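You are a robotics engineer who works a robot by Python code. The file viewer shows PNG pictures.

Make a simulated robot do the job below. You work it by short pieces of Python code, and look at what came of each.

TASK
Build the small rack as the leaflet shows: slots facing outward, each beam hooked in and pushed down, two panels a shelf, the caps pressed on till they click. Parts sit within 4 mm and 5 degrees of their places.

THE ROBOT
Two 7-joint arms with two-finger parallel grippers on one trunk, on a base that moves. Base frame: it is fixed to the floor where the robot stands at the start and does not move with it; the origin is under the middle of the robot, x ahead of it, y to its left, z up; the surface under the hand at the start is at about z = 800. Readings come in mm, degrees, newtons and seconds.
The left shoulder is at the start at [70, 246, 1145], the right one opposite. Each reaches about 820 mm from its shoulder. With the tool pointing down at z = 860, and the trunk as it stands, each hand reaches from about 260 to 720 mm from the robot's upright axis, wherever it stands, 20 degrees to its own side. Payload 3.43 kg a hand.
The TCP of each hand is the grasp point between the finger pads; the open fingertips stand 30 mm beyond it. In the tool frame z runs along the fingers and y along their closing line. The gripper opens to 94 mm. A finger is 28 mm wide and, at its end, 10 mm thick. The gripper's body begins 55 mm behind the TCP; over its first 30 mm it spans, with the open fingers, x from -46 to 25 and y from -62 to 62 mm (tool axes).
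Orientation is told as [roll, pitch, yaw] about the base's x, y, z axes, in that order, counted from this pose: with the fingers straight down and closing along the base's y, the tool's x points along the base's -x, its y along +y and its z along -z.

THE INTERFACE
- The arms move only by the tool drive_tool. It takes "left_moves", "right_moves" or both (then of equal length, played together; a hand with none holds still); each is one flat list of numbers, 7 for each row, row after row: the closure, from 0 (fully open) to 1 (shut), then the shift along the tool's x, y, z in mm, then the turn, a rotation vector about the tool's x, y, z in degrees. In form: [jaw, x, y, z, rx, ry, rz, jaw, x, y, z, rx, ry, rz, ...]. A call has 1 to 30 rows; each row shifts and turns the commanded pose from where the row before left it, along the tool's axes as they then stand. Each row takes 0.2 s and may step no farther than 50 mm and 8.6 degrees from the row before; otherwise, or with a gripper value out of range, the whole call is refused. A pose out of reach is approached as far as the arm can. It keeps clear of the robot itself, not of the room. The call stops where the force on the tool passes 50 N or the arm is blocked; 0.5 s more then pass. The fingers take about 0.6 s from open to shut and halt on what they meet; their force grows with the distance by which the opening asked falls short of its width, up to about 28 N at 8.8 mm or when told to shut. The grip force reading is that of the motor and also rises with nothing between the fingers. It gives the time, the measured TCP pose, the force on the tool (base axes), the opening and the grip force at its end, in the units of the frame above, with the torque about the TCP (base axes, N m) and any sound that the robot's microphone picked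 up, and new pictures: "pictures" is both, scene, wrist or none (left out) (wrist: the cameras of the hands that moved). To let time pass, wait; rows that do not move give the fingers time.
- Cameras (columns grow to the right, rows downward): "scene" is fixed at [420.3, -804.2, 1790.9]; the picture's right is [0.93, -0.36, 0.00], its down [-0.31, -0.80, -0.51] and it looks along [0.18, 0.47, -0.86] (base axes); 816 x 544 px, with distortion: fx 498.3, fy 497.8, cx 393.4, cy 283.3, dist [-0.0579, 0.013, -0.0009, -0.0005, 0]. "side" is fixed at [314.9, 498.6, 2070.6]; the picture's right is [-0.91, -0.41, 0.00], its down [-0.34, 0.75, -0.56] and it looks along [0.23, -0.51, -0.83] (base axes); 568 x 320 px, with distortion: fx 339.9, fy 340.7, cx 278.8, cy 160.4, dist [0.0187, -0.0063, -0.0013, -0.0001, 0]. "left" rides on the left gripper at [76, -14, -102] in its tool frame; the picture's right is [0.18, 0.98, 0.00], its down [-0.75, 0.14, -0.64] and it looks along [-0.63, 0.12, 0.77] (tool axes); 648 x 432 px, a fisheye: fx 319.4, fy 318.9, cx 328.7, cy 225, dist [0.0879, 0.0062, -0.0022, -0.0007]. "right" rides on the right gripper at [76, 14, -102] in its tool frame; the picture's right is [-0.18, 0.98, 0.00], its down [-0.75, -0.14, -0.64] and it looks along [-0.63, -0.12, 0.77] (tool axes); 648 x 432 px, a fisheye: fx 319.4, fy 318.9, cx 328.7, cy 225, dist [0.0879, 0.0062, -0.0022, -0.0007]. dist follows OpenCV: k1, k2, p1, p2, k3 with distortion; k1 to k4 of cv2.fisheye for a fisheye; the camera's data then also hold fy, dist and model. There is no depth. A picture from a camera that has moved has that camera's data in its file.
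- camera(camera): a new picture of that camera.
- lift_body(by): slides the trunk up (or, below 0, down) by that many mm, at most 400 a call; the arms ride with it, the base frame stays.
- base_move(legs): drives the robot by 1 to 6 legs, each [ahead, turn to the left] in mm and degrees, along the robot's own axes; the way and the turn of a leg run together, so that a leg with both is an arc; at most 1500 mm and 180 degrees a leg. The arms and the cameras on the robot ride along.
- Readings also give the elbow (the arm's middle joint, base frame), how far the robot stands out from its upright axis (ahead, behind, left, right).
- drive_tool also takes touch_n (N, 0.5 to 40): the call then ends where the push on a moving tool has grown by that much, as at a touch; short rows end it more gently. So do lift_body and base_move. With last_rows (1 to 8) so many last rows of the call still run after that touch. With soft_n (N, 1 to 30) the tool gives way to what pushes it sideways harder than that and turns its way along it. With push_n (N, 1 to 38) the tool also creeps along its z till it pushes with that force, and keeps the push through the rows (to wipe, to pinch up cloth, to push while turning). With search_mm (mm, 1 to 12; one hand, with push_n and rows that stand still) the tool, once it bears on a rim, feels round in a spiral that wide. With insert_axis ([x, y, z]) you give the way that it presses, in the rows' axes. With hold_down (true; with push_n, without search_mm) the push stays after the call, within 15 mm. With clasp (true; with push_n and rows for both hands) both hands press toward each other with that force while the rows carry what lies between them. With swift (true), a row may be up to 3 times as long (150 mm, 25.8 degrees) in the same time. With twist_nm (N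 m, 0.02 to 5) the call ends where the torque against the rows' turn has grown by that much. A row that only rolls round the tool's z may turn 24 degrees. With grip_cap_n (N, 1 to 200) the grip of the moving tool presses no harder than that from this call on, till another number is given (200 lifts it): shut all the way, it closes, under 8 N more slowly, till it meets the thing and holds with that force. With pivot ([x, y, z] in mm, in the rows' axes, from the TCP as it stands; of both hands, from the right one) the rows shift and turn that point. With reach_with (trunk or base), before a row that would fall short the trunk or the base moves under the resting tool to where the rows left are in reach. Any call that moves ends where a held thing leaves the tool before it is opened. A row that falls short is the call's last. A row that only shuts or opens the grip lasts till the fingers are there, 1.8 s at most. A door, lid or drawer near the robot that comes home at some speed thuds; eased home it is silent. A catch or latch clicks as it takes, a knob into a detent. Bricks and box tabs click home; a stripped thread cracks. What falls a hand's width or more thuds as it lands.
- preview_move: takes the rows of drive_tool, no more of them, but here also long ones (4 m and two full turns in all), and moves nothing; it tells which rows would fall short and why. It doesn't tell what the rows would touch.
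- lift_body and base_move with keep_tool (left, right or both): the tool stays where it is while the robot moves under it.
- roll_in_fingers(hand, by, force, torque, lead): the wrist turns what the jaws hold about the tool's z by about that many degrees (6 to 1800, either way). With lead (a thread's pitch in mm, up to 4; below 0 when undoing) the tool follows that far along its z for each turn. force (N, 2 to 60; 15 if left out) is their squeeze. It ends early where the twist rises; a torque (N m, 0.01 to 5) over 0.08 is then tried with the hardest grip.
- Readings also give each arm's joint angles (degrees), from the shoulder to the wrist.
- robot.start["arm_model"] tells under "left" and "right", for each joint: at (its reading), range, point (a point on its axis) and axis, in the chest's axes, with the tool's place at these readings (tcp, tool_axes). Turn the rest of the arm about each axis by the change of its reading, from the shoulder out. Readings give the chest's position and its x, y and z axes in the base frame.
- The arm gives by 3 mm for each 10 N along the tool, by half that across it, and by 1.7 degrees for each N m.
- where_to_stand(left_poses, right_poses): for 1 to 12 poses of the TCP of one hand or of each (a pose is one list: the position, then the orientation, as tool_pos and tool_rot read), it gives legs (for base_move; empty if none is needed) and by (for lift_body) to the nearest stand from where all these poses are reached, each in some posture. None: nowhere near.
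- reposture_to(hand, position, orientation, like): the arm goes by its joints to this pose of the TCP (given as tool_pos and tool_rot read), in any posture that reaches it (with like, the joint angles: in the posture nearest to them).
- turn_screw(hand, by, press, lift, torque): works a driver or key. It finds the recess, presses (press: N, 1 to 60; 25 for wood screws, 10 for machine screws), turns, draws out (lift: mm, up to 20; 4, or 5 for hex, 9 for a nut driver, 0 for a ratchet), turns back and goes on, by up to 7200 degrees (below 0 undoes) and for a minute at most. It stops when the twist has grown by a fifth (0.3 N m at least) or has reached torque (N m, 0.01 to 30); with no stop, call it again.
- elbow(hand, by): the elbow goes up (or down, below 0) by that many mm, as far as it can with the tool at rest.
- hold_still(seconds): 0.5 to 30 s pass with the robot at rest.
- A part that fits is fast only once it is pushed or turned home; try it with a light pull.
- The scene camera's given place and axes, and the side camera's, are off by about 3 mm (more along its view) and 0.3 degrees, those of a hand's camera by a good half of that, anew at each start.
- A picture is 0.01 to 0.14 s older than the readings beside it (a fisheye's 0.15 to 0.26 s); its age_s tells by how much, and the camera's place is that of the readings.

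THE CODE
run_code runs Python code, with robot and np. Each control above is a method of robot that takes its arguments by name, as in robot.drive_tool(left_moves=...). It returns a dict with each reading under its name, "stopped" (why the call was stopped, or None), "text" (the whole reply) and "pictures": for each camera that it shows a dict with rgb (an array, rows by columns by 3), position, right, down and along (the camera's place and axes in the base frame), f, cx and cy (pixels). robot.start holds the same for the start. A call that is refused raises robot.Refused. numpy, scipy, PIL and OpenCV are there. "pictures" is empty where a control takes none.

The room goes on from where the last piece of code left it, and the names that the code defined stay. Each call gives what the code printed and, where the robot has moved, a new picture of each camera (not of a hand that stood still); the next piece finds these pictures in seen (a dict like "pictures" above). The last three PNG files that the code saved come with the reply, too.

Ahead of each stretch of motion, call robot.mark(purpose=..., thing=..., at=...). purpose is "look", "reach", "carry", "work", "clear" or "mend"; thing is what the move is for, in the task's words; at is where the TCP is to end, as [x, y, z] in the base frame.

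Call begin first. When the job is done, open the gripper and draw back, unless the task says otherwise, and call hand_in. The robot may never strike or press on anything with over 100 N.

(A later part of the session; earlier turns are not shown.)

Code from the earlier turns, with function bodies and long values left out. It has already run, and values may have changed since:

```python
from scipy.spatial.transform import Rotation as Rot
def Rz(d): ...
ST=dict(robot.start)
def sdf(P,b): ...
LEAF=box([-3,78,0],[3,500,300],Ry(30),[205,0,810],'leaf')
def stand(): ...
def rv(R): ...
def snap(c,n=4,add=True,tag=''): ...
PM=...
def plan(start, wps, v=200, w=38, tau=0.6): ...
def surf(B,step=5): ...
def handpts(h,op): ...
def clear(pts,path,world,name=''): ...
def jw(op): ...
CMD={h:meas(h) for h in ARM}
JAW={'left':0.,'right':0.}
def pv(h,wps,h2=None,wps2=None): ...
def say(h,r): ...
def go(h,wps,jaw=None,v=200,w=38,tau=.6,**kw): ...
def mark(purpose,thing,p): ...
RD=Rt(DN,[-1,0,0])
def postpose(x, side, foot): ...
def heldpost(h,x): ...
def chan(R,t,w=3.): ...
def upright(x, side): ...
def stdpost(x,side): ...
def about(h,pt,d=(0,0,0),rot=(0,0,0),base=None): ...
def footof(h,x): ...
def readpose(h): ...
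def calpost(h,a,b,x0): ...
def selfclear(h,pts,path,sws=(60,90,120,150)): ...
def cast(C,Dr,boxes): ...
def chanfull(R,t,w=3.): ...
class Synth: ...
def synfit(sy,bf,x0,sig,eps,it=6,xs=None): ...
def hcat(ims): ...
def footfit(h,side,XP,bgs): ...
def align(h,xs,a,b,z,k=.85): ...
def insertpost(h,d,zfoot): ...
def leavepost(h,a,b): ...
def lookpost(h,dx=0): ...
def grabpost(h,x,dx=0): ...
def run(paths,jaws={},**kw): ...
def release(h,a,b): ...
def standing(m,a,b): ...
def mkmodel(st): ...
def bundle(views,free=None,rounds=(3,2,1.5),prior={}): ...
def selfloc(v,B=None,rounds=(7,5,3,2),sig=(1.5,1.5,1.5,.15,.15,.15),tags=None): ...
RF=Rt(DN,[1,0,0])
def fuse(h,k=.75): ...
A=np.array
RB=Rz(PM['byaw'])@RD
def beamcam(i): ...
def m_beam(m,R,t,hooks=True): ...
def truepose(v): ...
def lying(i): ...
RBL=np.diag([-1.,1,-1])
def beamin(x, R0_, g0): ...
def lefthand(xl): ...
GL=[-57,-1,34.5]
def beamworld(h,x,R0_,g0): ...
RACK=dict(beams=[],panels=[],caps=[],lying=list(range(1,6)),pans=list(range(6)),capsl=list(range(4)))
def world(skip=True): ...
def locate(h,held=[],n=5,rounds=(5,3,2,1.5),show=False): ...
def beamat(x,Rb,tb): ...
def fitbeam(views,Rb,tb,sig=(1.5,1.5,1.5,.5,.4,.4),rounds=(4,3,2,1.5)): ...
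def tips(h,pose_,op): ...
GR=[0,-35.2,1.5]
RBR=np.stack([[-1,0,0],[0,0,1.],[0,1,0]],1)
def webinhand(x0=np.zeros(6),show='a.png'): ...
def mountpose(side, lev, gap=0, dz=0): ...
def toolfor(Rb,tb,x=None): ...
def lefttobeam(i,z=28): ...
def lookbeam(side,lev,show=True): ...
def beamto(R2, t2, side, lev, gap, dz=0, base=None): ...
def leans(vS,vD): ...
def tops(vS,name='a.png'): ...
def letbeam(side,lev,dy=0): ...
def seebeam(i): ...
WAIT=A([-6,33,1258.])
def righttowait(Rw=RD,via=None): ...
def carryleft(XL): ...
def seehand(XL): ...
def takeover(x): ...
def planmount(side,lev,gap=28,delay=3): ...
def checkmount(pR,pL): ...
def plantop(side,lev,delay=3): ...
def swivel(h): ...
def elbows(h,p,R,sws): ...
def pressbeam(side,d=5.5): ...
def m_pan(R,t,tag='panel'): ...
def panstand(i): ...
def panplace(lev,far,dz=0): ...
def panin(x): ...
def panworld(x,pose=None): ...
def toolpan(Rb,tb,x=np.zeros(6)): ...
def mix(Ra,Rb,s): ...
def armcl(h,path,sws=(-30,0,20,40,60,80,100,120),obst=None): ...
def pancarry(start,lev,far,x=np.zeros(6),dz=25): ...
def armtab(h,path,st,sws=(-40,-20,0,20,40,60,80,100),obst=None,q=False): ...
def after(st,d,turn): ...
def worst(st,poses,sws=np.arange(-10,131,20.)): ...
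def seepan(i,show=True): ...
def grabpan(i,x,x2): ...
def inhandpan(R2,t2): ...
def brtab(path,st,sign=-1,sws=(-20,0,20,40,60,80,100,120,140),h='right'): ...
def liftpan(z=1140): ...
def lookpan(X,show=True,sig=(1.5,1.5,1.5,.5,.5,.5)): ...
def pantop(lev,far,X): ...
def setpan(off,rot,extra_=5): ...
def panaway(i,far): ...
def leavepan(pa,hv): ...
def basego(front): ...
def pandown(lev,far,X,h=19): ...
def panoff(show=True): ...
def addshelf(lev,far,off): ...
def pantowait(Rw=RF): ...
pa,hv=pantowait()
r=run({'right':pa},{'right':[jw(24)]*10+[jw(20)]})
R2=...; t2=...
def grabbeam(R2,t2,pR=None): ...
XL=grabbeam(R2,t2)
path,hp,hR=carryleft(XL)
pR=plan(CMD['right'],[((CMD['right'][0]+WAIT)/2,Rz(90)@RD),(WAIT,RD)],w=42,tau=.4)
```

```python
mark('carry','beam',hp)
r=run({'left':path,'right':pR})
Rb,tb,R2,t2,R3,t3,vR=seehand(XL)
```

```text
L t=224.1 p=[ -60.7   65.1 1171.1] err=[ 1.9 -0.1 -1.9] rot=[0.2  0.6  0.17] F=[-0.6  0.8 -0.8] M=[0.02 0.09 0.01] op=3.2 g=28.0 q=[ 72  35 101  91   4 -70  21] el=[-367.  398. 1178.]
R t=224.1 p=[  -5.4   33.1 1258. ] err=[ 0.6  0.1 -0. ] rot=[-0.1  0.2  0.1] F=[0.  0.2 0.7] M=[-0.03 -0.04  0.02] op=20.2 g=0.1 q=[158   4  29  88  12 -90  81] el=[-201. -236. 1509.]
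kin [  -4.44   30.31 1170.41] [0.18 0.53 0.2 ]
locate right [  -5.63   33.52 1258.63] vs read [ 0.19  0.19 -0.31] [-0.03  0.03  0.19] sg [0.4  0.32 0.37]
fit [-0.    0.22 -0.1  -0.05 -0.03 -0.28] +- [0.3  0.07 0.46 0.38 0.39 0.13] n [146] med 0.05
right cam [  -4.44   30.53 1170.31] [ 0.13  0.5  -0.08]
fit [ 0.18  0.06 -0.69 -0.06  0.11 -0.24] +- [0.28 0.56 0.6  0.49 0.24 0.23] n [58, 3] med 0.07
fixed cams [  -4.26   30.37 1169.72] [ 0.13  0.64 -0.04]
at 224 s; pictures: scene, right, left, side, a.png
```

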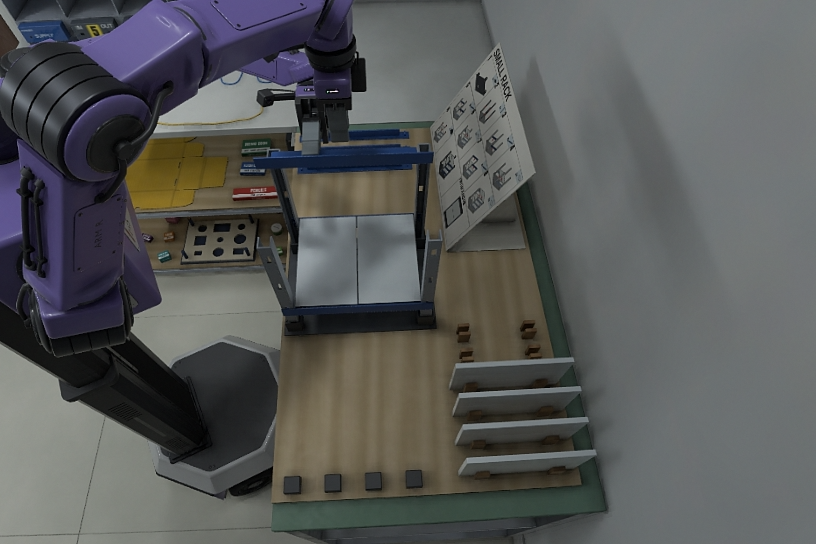

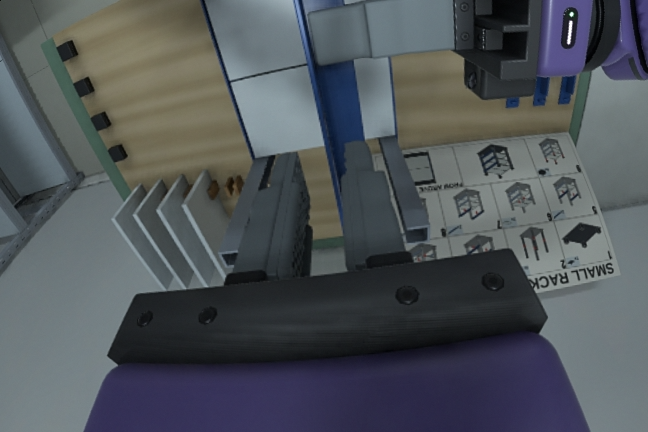

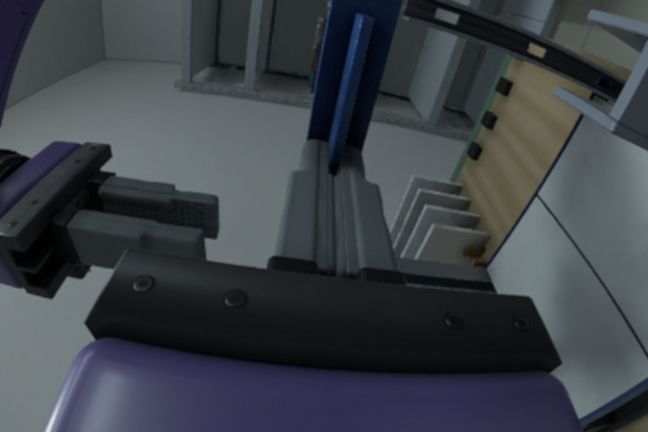

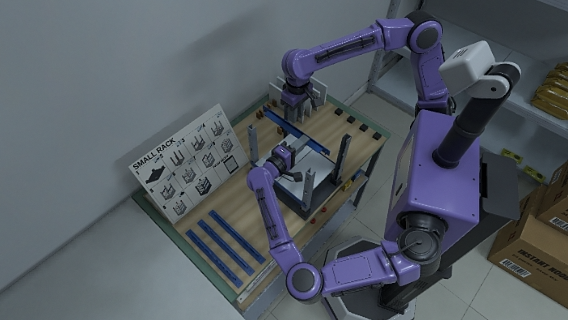

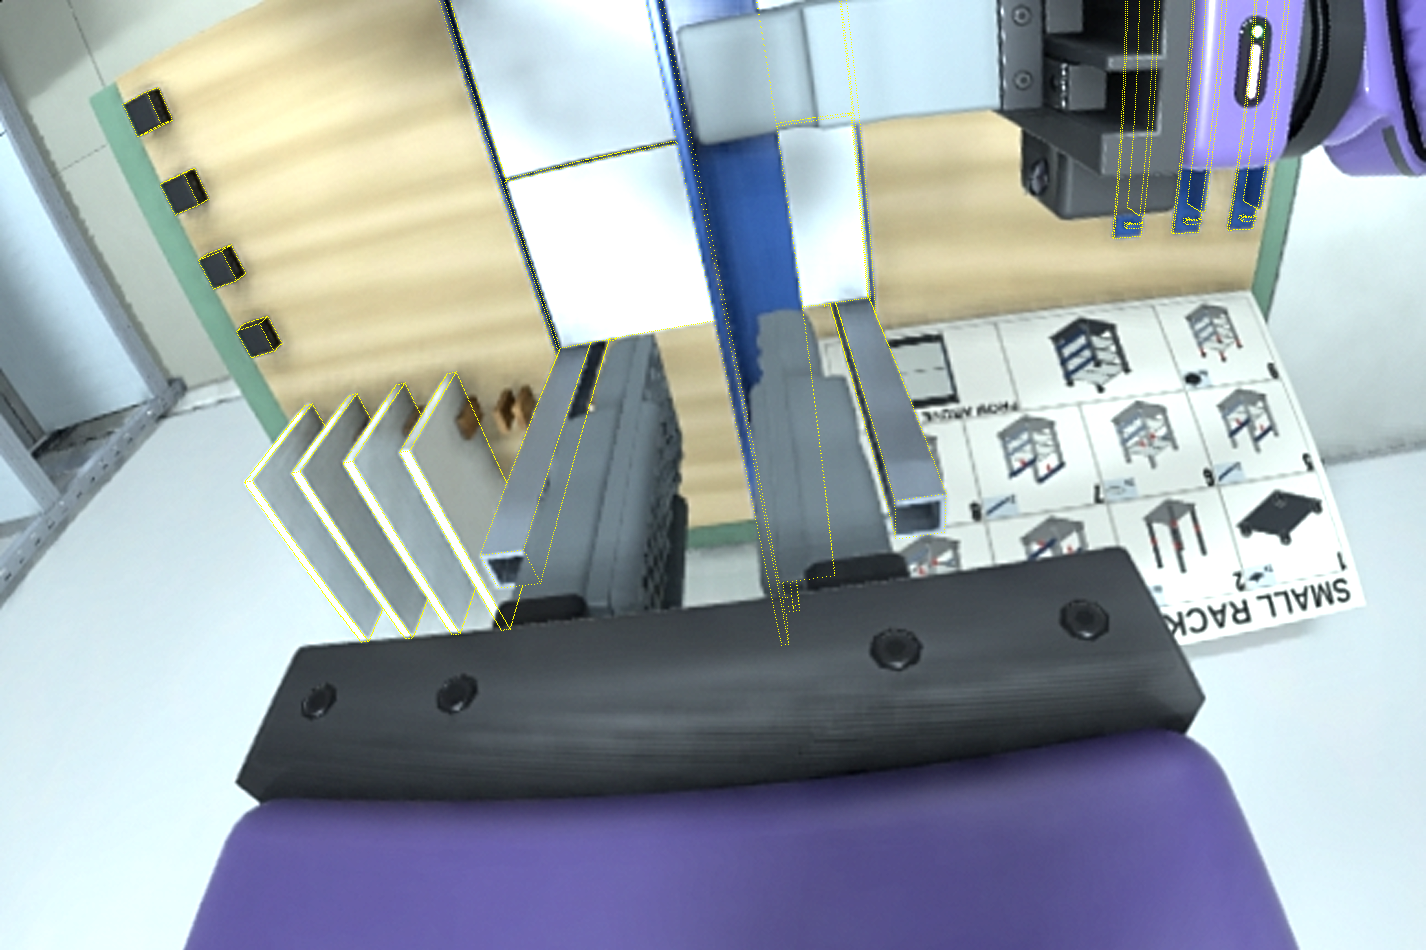

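```python
def meet(Rb,tb,R2,t2,R3,t3):
    th=A([(tb[0]+t3[0])/2,t2[1]+.2,(tb[2]+t2[2]+t3[2])/3]);Rh=Rot.from_matrix([Rb,R2,R3]).mean().as_matrix()
    g=th+Rh@GR;Rg=Rh@RBR.T;mark('reach','beam',g)
    r=go('right',[(g+[0,0,28],Rg,120),(g,Rg,60)],tau=.4)
    x=webinhand();p=readpose('right')[0];print('at',p-g);return x,th,Rh
x,th,Rh=meet(Rb,tb,R2,t2,R3,t3)
if abs(x[1])<2.5 and abs(x[2])<2.5 and abs(ST['right_wrist_force'][2])<2.5:
    if takeover(x):
        x=webinhand(A([0,0,-1,0,0,0.]))
```

```text
R t=225.7 p=[  -2.8   31.7 1204.6] err=[ 1.2 -0.4 -0.7] rot=[ 0.25 -0.36 -0.33] F=[-0.4 -0.3 -0.1] M=[ 0.01  0.   -0.01] op=20.2 g=0.1 q=[156   4  28  94   7 -79  77] el=[-192. -227. 1501.]
fit [-0.   -0.65  0.47  0.01  0.03 -0.71] +- [0.1  0.18 0.58 0.28 0.3  0.23] n [59] med 0.15
at [ 0.59 -0.51  1.23]
R t=226.3 p=[  -3.5   30.9 1204.6] err=[ 0.5 -0.6  0.1] rot=[ 0.25 -0.46 -0.23] F=[-0.8  0.1  1.4] M=[0.03 0.03 0.08] op=2.5 g=27.8 q=[156   4  28  94   7 -79  77] el=[-192. -226. 1506.]
L t=226.9 p=[ -61.2   65.6 1171.1] err=[-0.   0.2 -0.9] rot=[ 0.02 -0.43 -0.03] F=[-0.2  0.2 -0.2] M=[0.   0.02 0.  ] op=22.4 g=0.1 q=[ 72  35 101  91   4 -70  21] el=[-365.  396. 1175.]
   >> left_mean force: [0.19, 0.38, -1.06]
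   >> right_mean force: [-0.25, -0.16, 1.0]
R t=226.9 p=[  -2.9   31.8 1203.1] err=[ 1.2  0.3 -1.4] rot=[ 0.15 -0.26 -0.33] F=[ 0.2  0.6 -0.1] M=[-0.04  0.03 -0.01] op=2.5 g=28.1 q=[156   4  28  94   7 -78  77] el=[-191. -226. 1501.]
fit [-0.   -0.23 -0.43 -0.29 -0.02 -0.1 ] +- [0.1  0.16 0.59 0.26 0.3  0.14] n [135] med 0.10
at 227 s; pictures: scene, right, left, side, a.png
```

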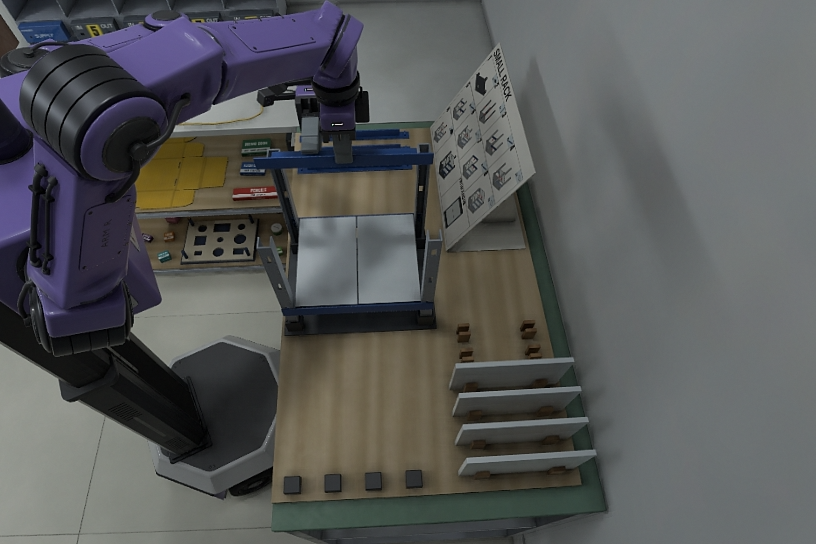

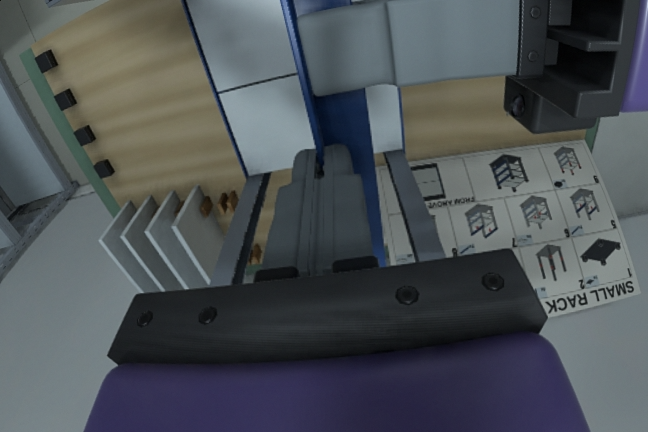

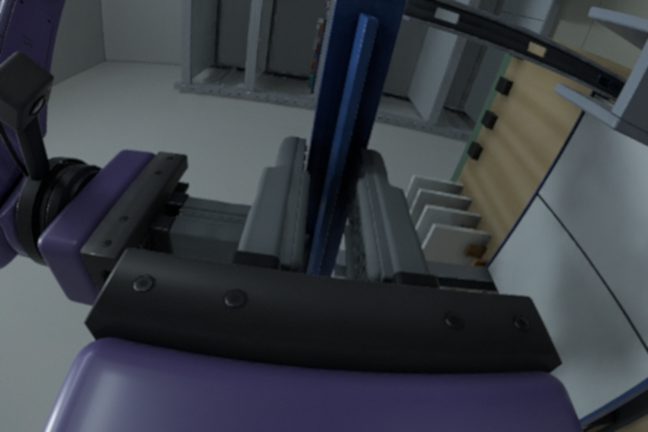

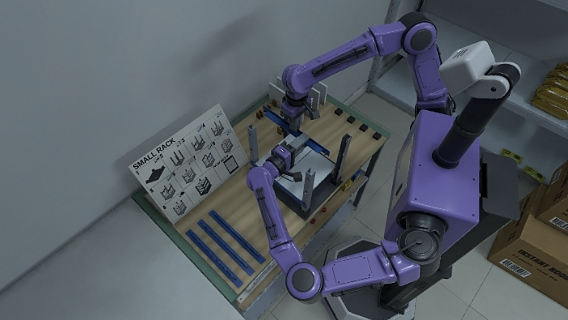

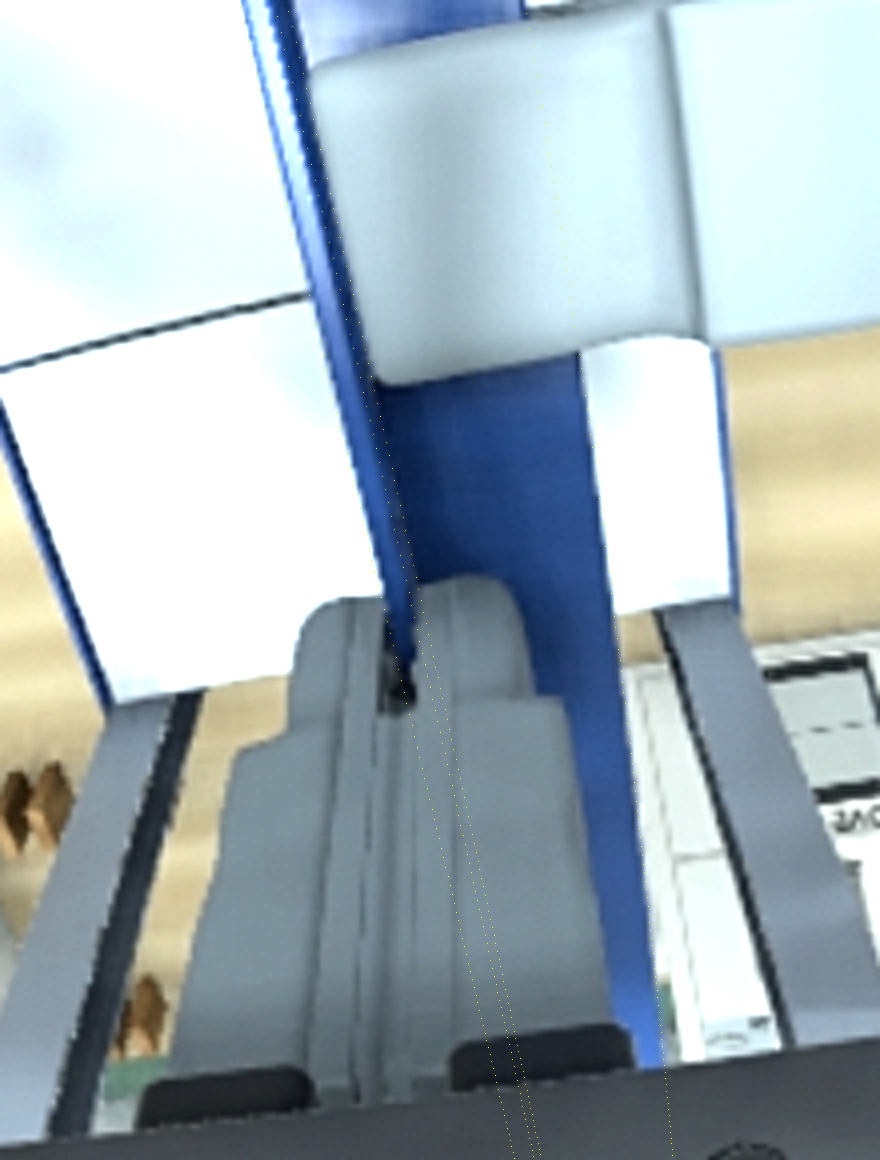

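```python
XR=A([.6,0,-.5,0,0,0]);DZ=1.8
def planright(lev,gap=26):
    p,R=CMD['right'];g,Rg=toolfor(*mountpose(-1,lev,gap,DZ));top=toolfor(*mountpose(-1,lev,gap+12))[0];top[2]=1200
    w=[(top,Rg),(A([g[0],g[1]-6,max(g[2]+12,min(g[2]+60,1150))]),Rg),(g,Rg,110)]
    return [CMD['right']]+plan(CMD['right'],w,v=200,w=42,tau=.5)
CMD['left']=readpose('left');CMD['right']=readpose('right')
pL=lefttobeam(3);pR=planright(1);checkmount(pR,pL);n=max(len(pL),len(pR))
pv('right',pR+[pR[-1]]*(n-len(pR)),'left',pL+[pL[-1]]*(n-len(pL)));clear(handpts('left',22),pL,world()+[LEAF],'left')
```

```text
clear beam 14 {'standing': (5.0, 13, [126.0, 24.0, 32.0])}
clear hand 14 {}
[(6, 29), (16, 37), (70, 74), (141, 125), (209, 191), (278, 260), (337, 316), (380, 355), (404, 375), (418, 388), (424, 394), (429, 386), (420, 380), (413, 380)]
preview right every row is in reach
clear left 19 {'ledge': (12.4, 18, [-14.0, 11.0, 30.0])}
at 227 s; pictures: scene, side
```

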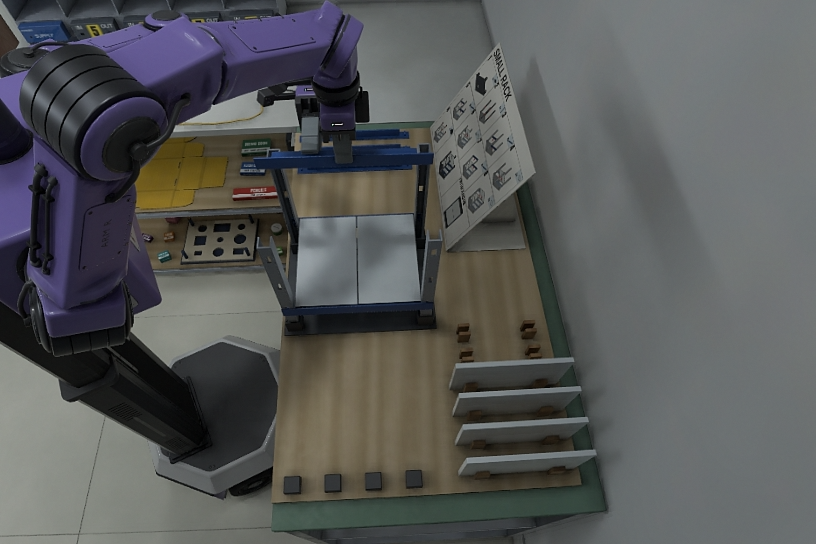

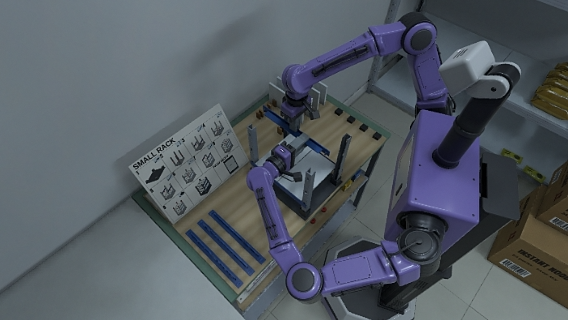

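```python
pR=planright(1,28);pts=surf(m_beam(PM,*beamin(XR,RBR,GR)));Ps=[b for b in world() if b['tag']=='standing']
cl=[int(min(sdf(pts@R.T+p,b).min() for b in Ps)) for p,R in pR];print(cl)
if min(cl[:-4])>=9:
    mark('carry','beam',pR[-1][0]);r=run({'right':pR,'left':pL});print(swivel('right'))
    R2,t2,vR,vS,vD=lookbeam(-1,1)
```

```text
[55, 60, 77, 60, 33, 29, 28, 16, 14, 11, 9, 8, 7, 6]
R t=231.1 p=[  -0.6 -142.  1039.1] err=[-1.1 -0.4  0.9] rot=[0.   0.2  0.19] F=[-0.4  0.2 -0.3] M=[-0.03 -0.    0.  ] op=2.5 g=28.0 q=[152  31  13 122 -37 -52  76] el=[-134. -354. 1455.]
L t=231.1 p=[-63.1 353.8 872.7] err=[ 0.1 -1.3  0.2] rot=[ 0.1  -0.   -0.01] F=[-0.1 -0.3 -0.2] M=[ 0.02 -0.03  0.02] op=22.4 g=0.0 q=[ 80  37  75  75 -70 -79  38] el=[-368.  405. 1195.]
(np.float64(146.0), np.float64(3.484080228914679))
locate right [   0.51 -142.1  1039.08] vs read [ 1.24  0.1  -0.68] [ 0.06  0.07 -0.04] sg [0.35 0.21 0.17]
kin  off [ -0.28 -28.46   2.67] [0.04 0.29 0.21]
fit [-0.62 -0.48 -0.4  -0.01  0.16 -0.03] +- [0.47 0.46 0.81 0.3  0.25 0.15] n [79, 1] med 0.07
seen off [ -0.9  -28.93   2.26] [0.02 0.45 0.17]
at 231 s; pictures: scene, right, left, side, b.png, a.png
```

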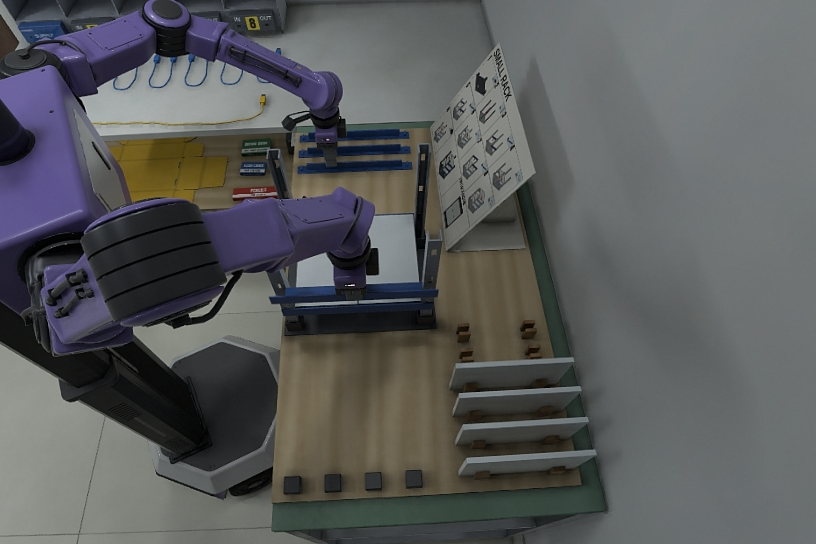

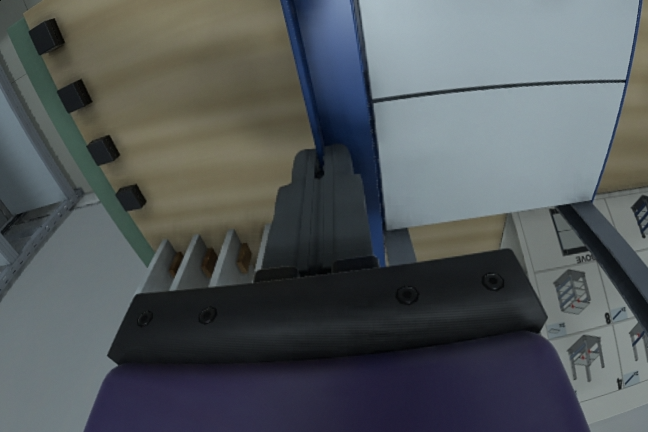

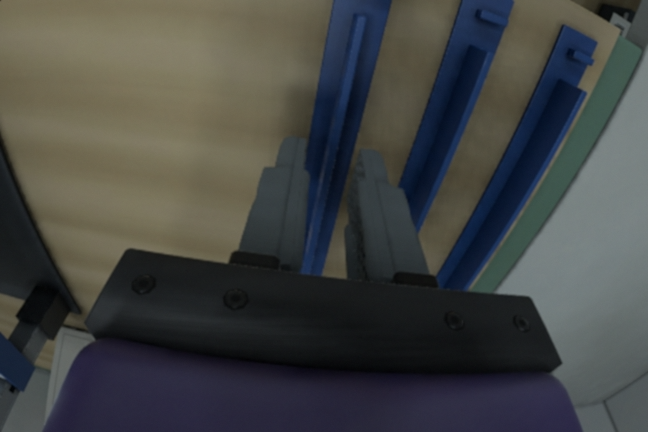

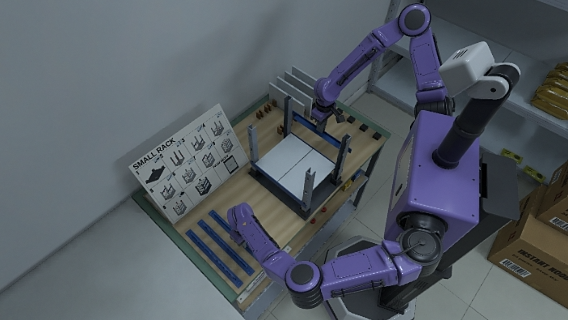

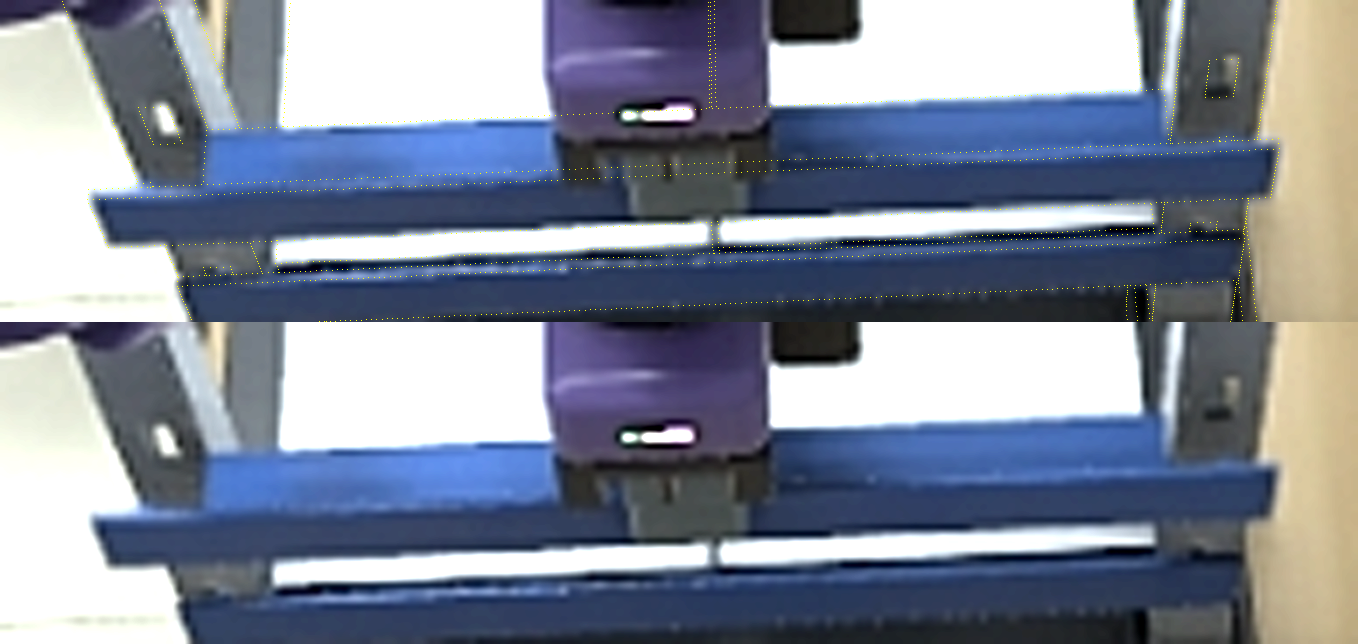

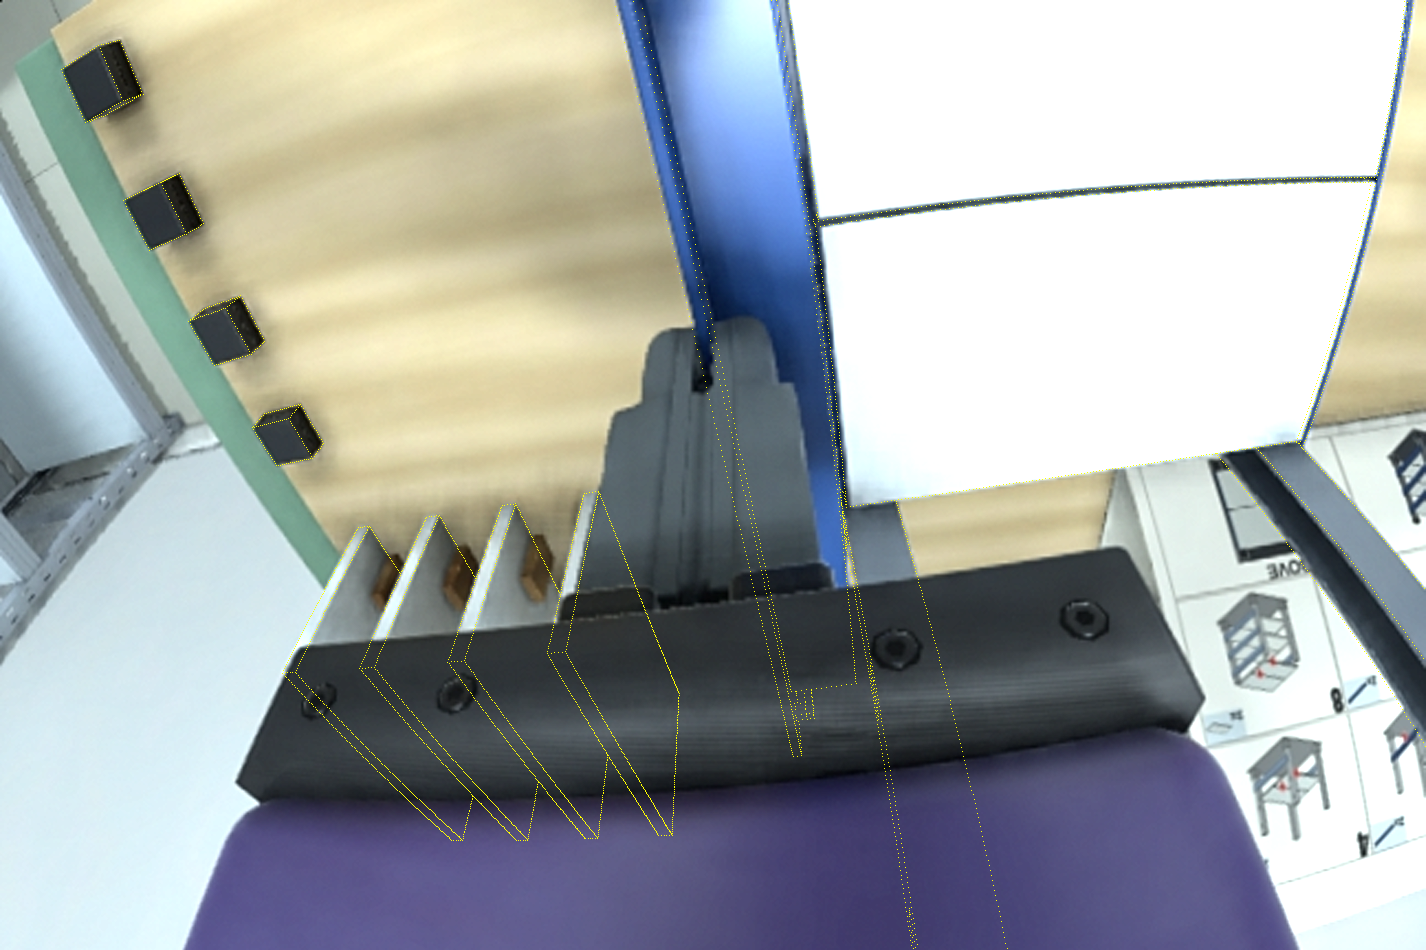

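```python
def hookin(side,lev,off,rot,dz=1.8,end=-1.0):
    Rm,tm=mountpose(side,lev);t2=tm+A(off);R2=Rot.from_rotvec(rot,degrees=True).as_matrix()@Rm
    base=CMD['right'];a=beamto(R2,t2,side,lev,12,dz,base);b=beamto(R2,t2,side,lev,end,dz,base)
    mark('work','beam',b[0])
    r=run({'right':plan(base,[(a[0],a[1],24),(b[0],b[1],13)],w=3,tau=.3)},touch_n=3)
    o=lookbeam(side,lev);tops(o[3]);return o
R2,t2,vR,vS,vD=hookin(-1,1,[-.8,-28.7,2.5],[0,.38,.18],dz=2.0)
```

```text
R t=233.6 p=[   0.6 -113.3 1038.4] err=[-0.5 -0.9 -0.2] rot=[-0.14 -0.21  0.06] F=[1.2 0.4 0.4] M=[-0.01 -0.03  0.04] op=2.5 g=27.8 q=[148  27  17 120 -36 -52  79] el=[-126. -327. 1455.]
locate right [   0.67 -114.27 1038.3 ] vs read [ 1.15 -0.51 -0.7 ] [ 0.09  0.1  -0.24] sg [0.37 0.2  0.18]
kin  off [ 0.14 -0.67  1.88] [-0.04 -0.17 -0.23]
fit [-0.75  0.13 -0.03  0.01  0.04 -0.02] +- [0.47 0.51 0.86 0.3  0.25 0.16] n [93, 0] med 0.05
seen off [-0.61 -0.53  1.85] [-0.04 -0.13 -0.25]
at 234 s; pictures: scene, right, side, b.png, c.png, a.png
```

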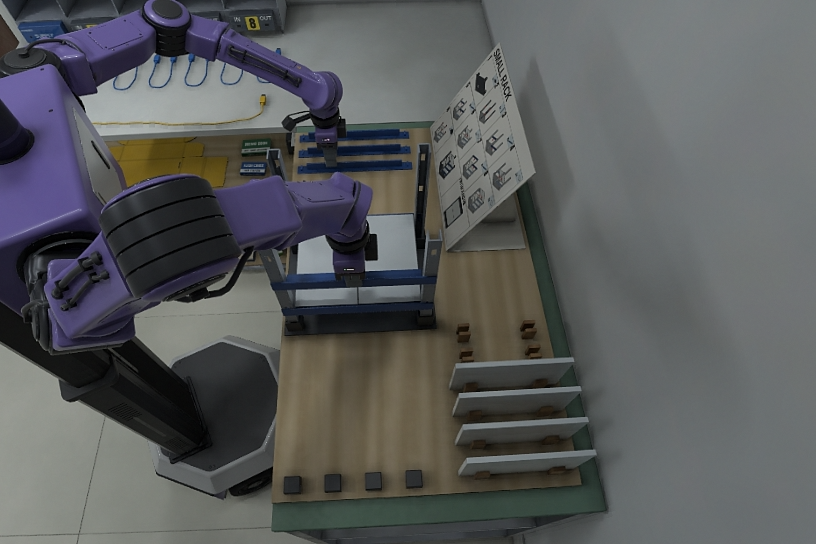

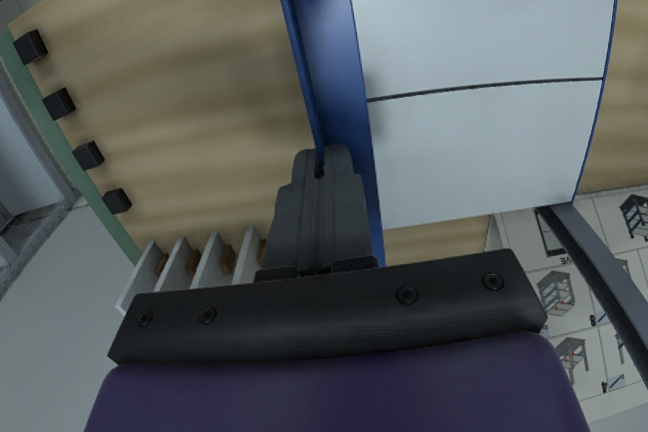

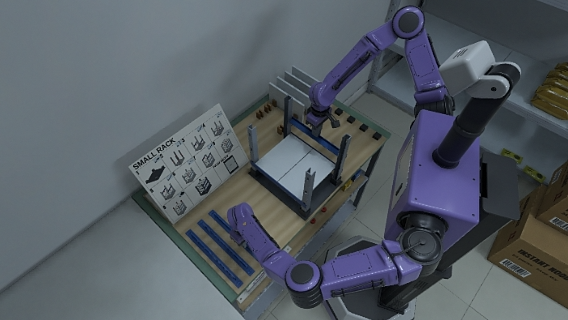

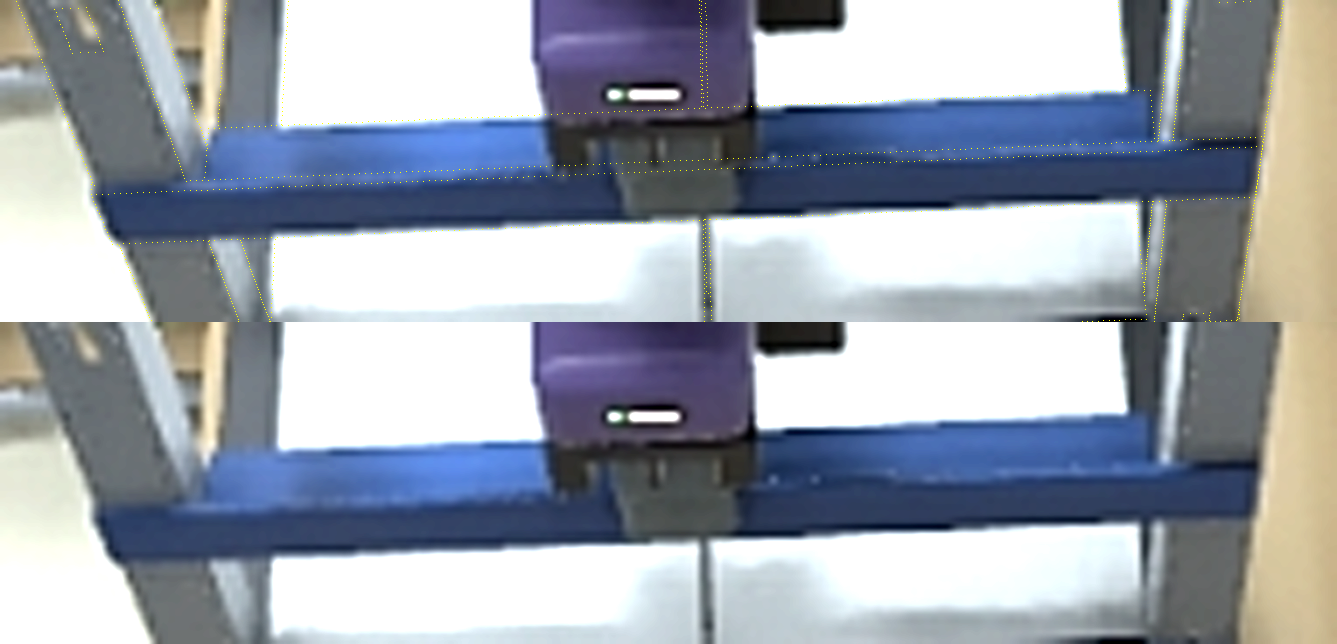

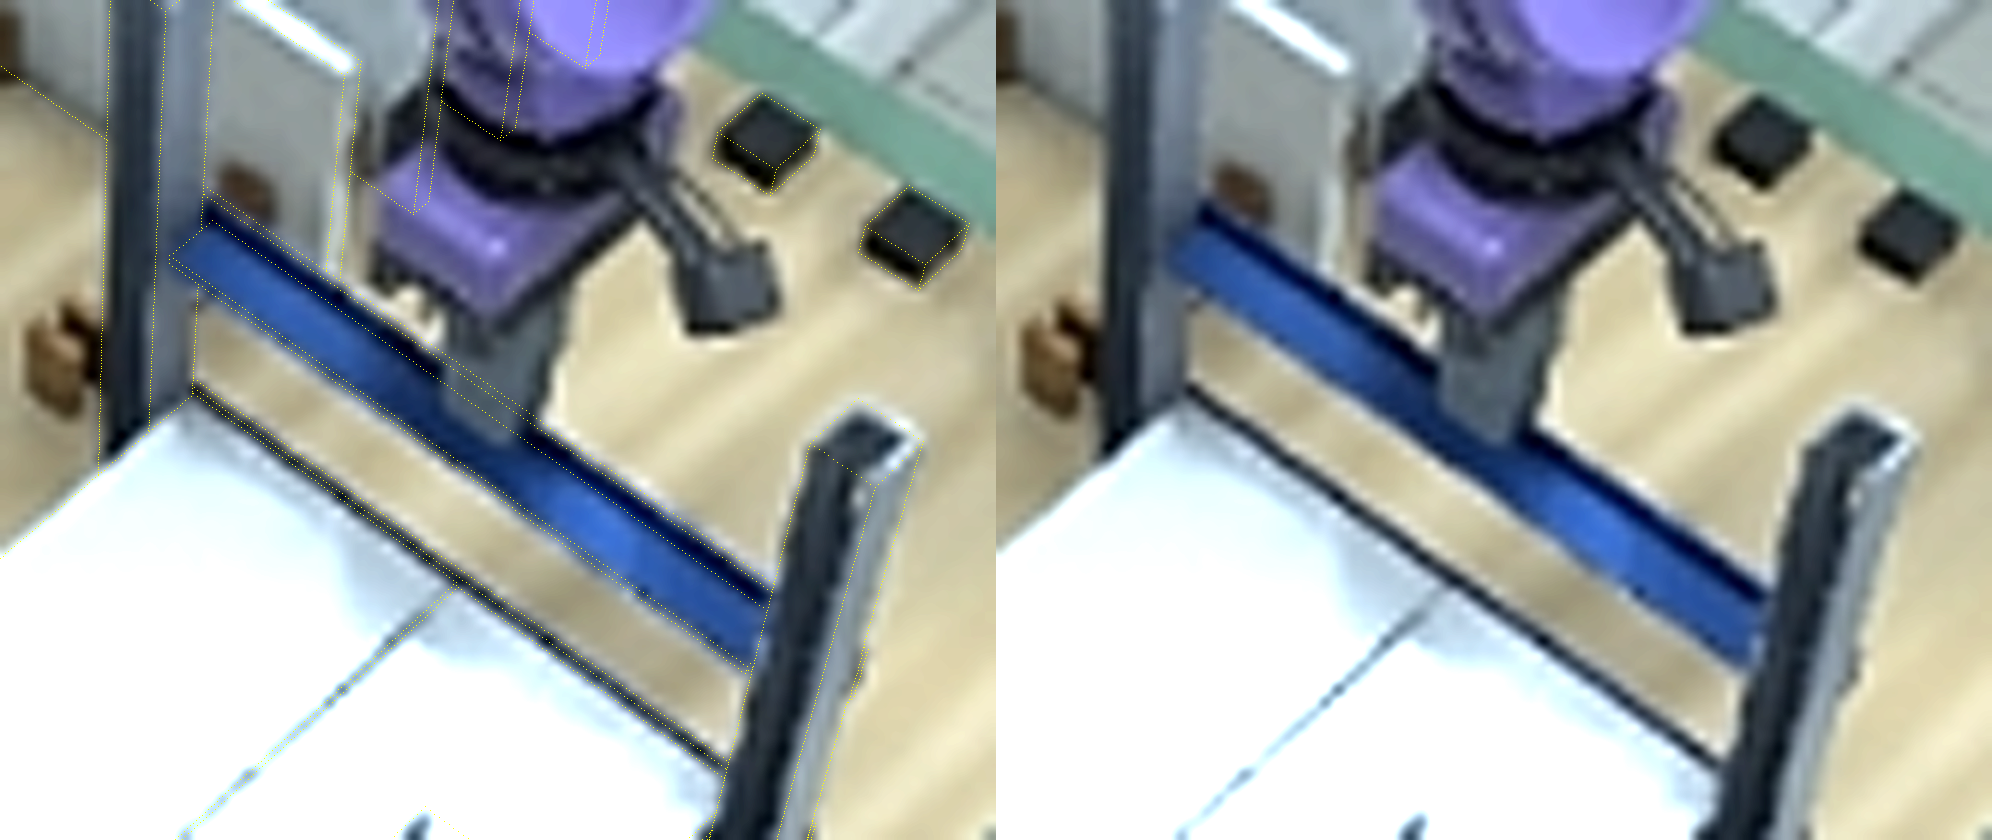

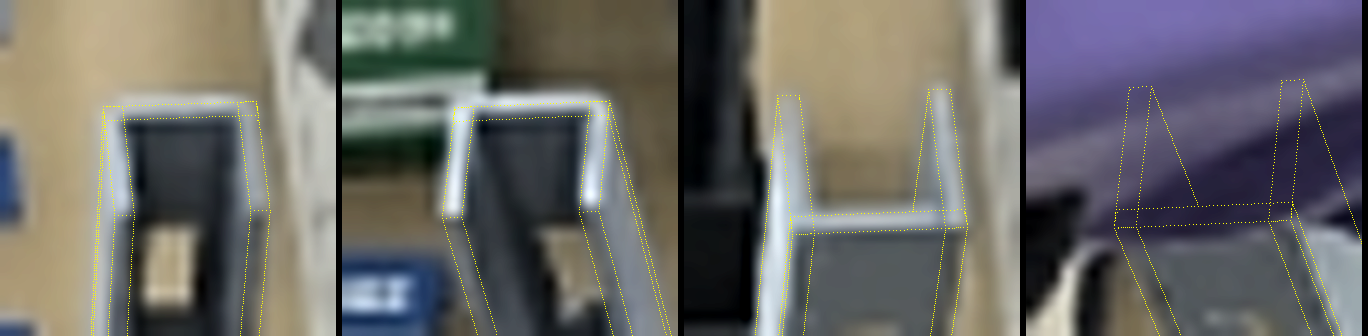

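```python
def seatbeam(side,lev,dx,dy,rot):
    p,R=CMD['right'];R1=Rot.from_rotvec(rot,degrees=True).as_matrix()@R;z0=readpose('right')[0][2]
    mark('work','beam',p+[dx,dy,-13])
    path=[(p+[dx/2,dy*.7,0],R1),(p+[dx,dy,-.5],R1)]+[(p+[dx,dy,-d],R1) for d in np.arange(2.5,20.1,2.5)]
    r=run({'right':path},touch_n=6);print('sank',z0-readpose('right')[0][2])
    o=lookbeam(side,lev);tops(o[3]);return o
R2,t2,vR,vS,vD=seatbeam(-1,1,.4,1.9,[0,.1,.24])
```

```text
R t=236.0 p=[  -0.5 -111.8 1025.9] err=[-1.6  0.6  0.1] rot=[-0.16 -0.43  0.28] F=[ 0.4 -1.  -0.5] M=[-0.03 -0.15 -0.05] op=2.5 g=28.3 q=[146  26  17 120 -37 -49  79] el=[-122. -319. 1453.]
   >> stopped in row 10 (right hand): the force on the tool changed by as much as was asked; the commanded pose now lies on the row's line, as far along as the tool got
sank 12.343376692771471
locate right [   0.31 -111.72 1026.65] vs read [ 1.42 -0.18 -0.  ] [ 0.04  0.1  -0.11] sg [0.37 0.21 0.18]
kin  off [-0.07  1.81 -9.76] [-0.17 -0.39  0.2 ]
fit [-0.51 -0.37 -0.91 -0.01  0.22 -0.15] +- [0.47 0.51 0.87 0.3  0.25 0.15] n [97, 0] med 0.06
seen off [ -0.58   1.44 -10.68] [-0.18 -0.17  0.05]
at 236 s; pictures: scene, right, side, b.png, a.png
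```

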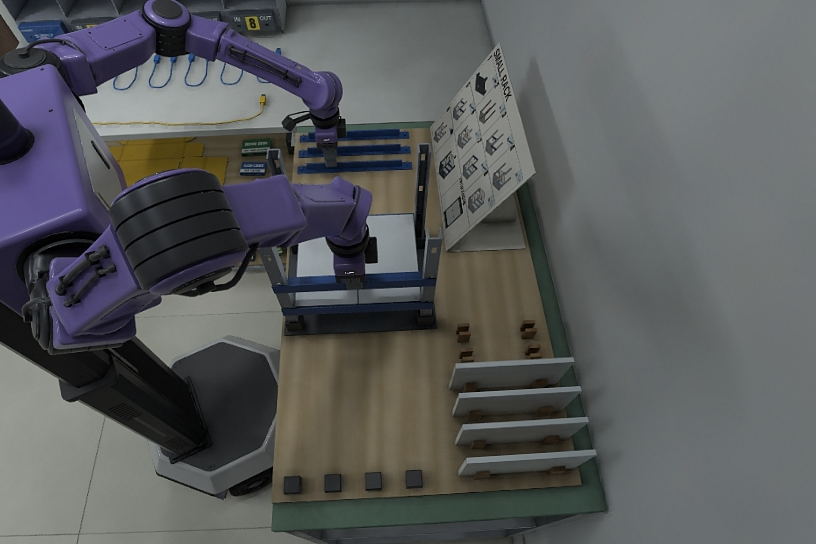

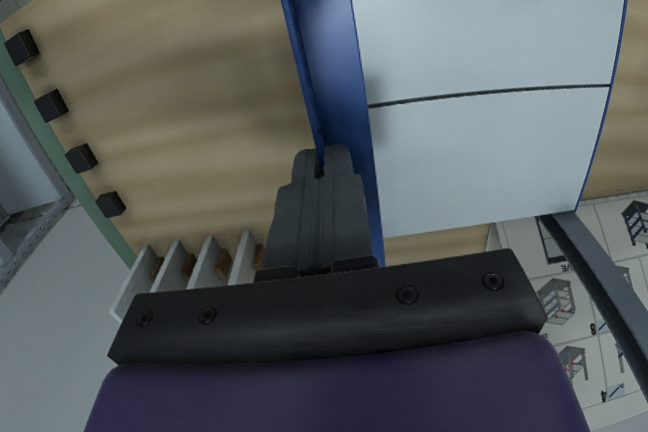

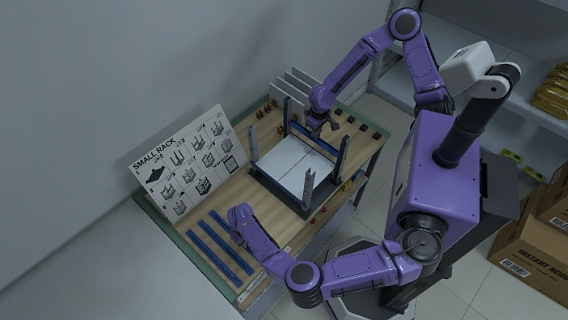

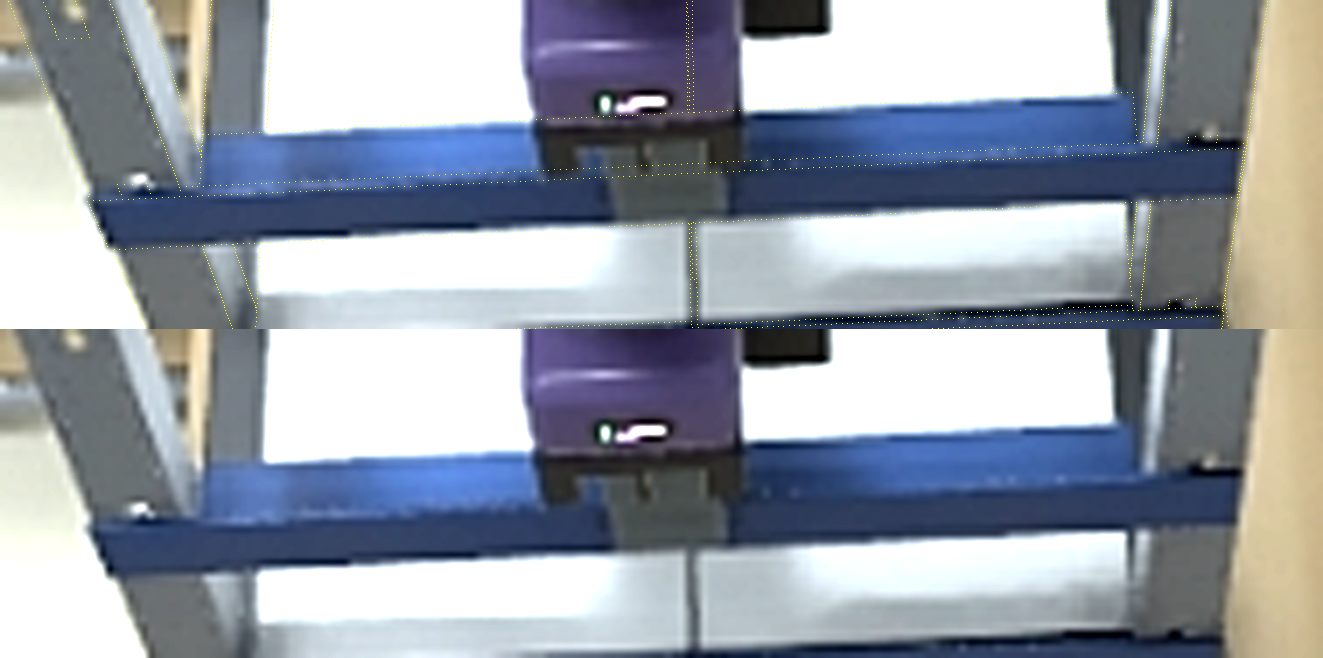

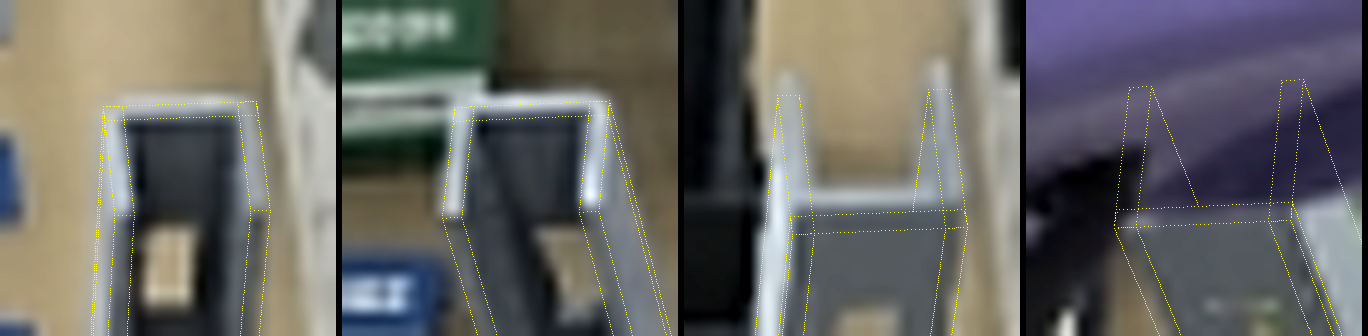

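```python
def pressbeam(side,out=.6,d=5.):
    p,R=CMD['right'];q=p+[0,side*(out+.3),-d]
    r=run({'right':[(p+[0,side*out/2,-d/2],R),(q,R),(q,R),(q,R)]});print('pressed',readpose('right')[0]-p)
    r=run({'right':[(p+[0,side*out,0],R)]});print('eased',readpose('right')[0]-p)
pressbeam(-1,1.8,4.5)
letbeam(-1,1,0)
vS=snap('scene',6,False);tops(vS,'b.png')
x,R2,t2=seebeam(3)
```

```text
R t=236.9 p=[  -0.9 -113.2 1026. ] err=[-1.2  0.6  3.8] rot=[ 0.17 -0.11  0.19] F=[ 0.6 -1.1 13.3] M=[-0.03  0.01 -0.08] op=2.5 g=28.9 q=[146  26  17 120 -38 -49  79] el=[-122. -320. 1451.]
   >> left_mean force: [-0.23, -0.16, 0.04]
   >> right_mean force: [-0.76, -1.8, 12.4]
pressed [-1.17 -1.73 -0.11]
R t=237.5 p=[  -0.7 -113.2 1026. ] err=[-1.   0.3 -0.7] rot=[ 0.07 -0.11  0.18] F=[-0.2 -0.9  2.9] M=[-0.05 -0.13 -0.04] op=2.5 g=27.8 q=[146  26  17 120 -37 -49  79] el=[-123. -322. 1453.]
eased [-0.97 -1.74 -0.09]
R t=238.2 p=[   0.2 -112.3 1025.4] err=[-0.1  1.2 -1.3] rot=[0.07 0.49 0.18] F=[-0.1  0.3 -0.3] M=[ 0.01 -0.01  0.  ] op=20.6 g=0.0 q=[146  26  17 119 -37 -49  78] el=[-119. -324. 1449.]
   >> left_mean force: [0.16, 0.05, -0.09]
   >> right_mean force: [0.2, -0.14, 0.68]
locate left [-64.02 353.09 872.85] vs read [ 0.28 -0.55 -0.75] [-0.09  0.1  -0.08] sg [0.23 0.22 0.1 ]
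fit [ 0.    0.   -0.02 -0.02 -0.    0.06] +- [2.   0.08 0.1  0.05 0.05 0.05] n [412] med 0.06
at 238 s; pictures: scene, right, side, b.png, a.png
```

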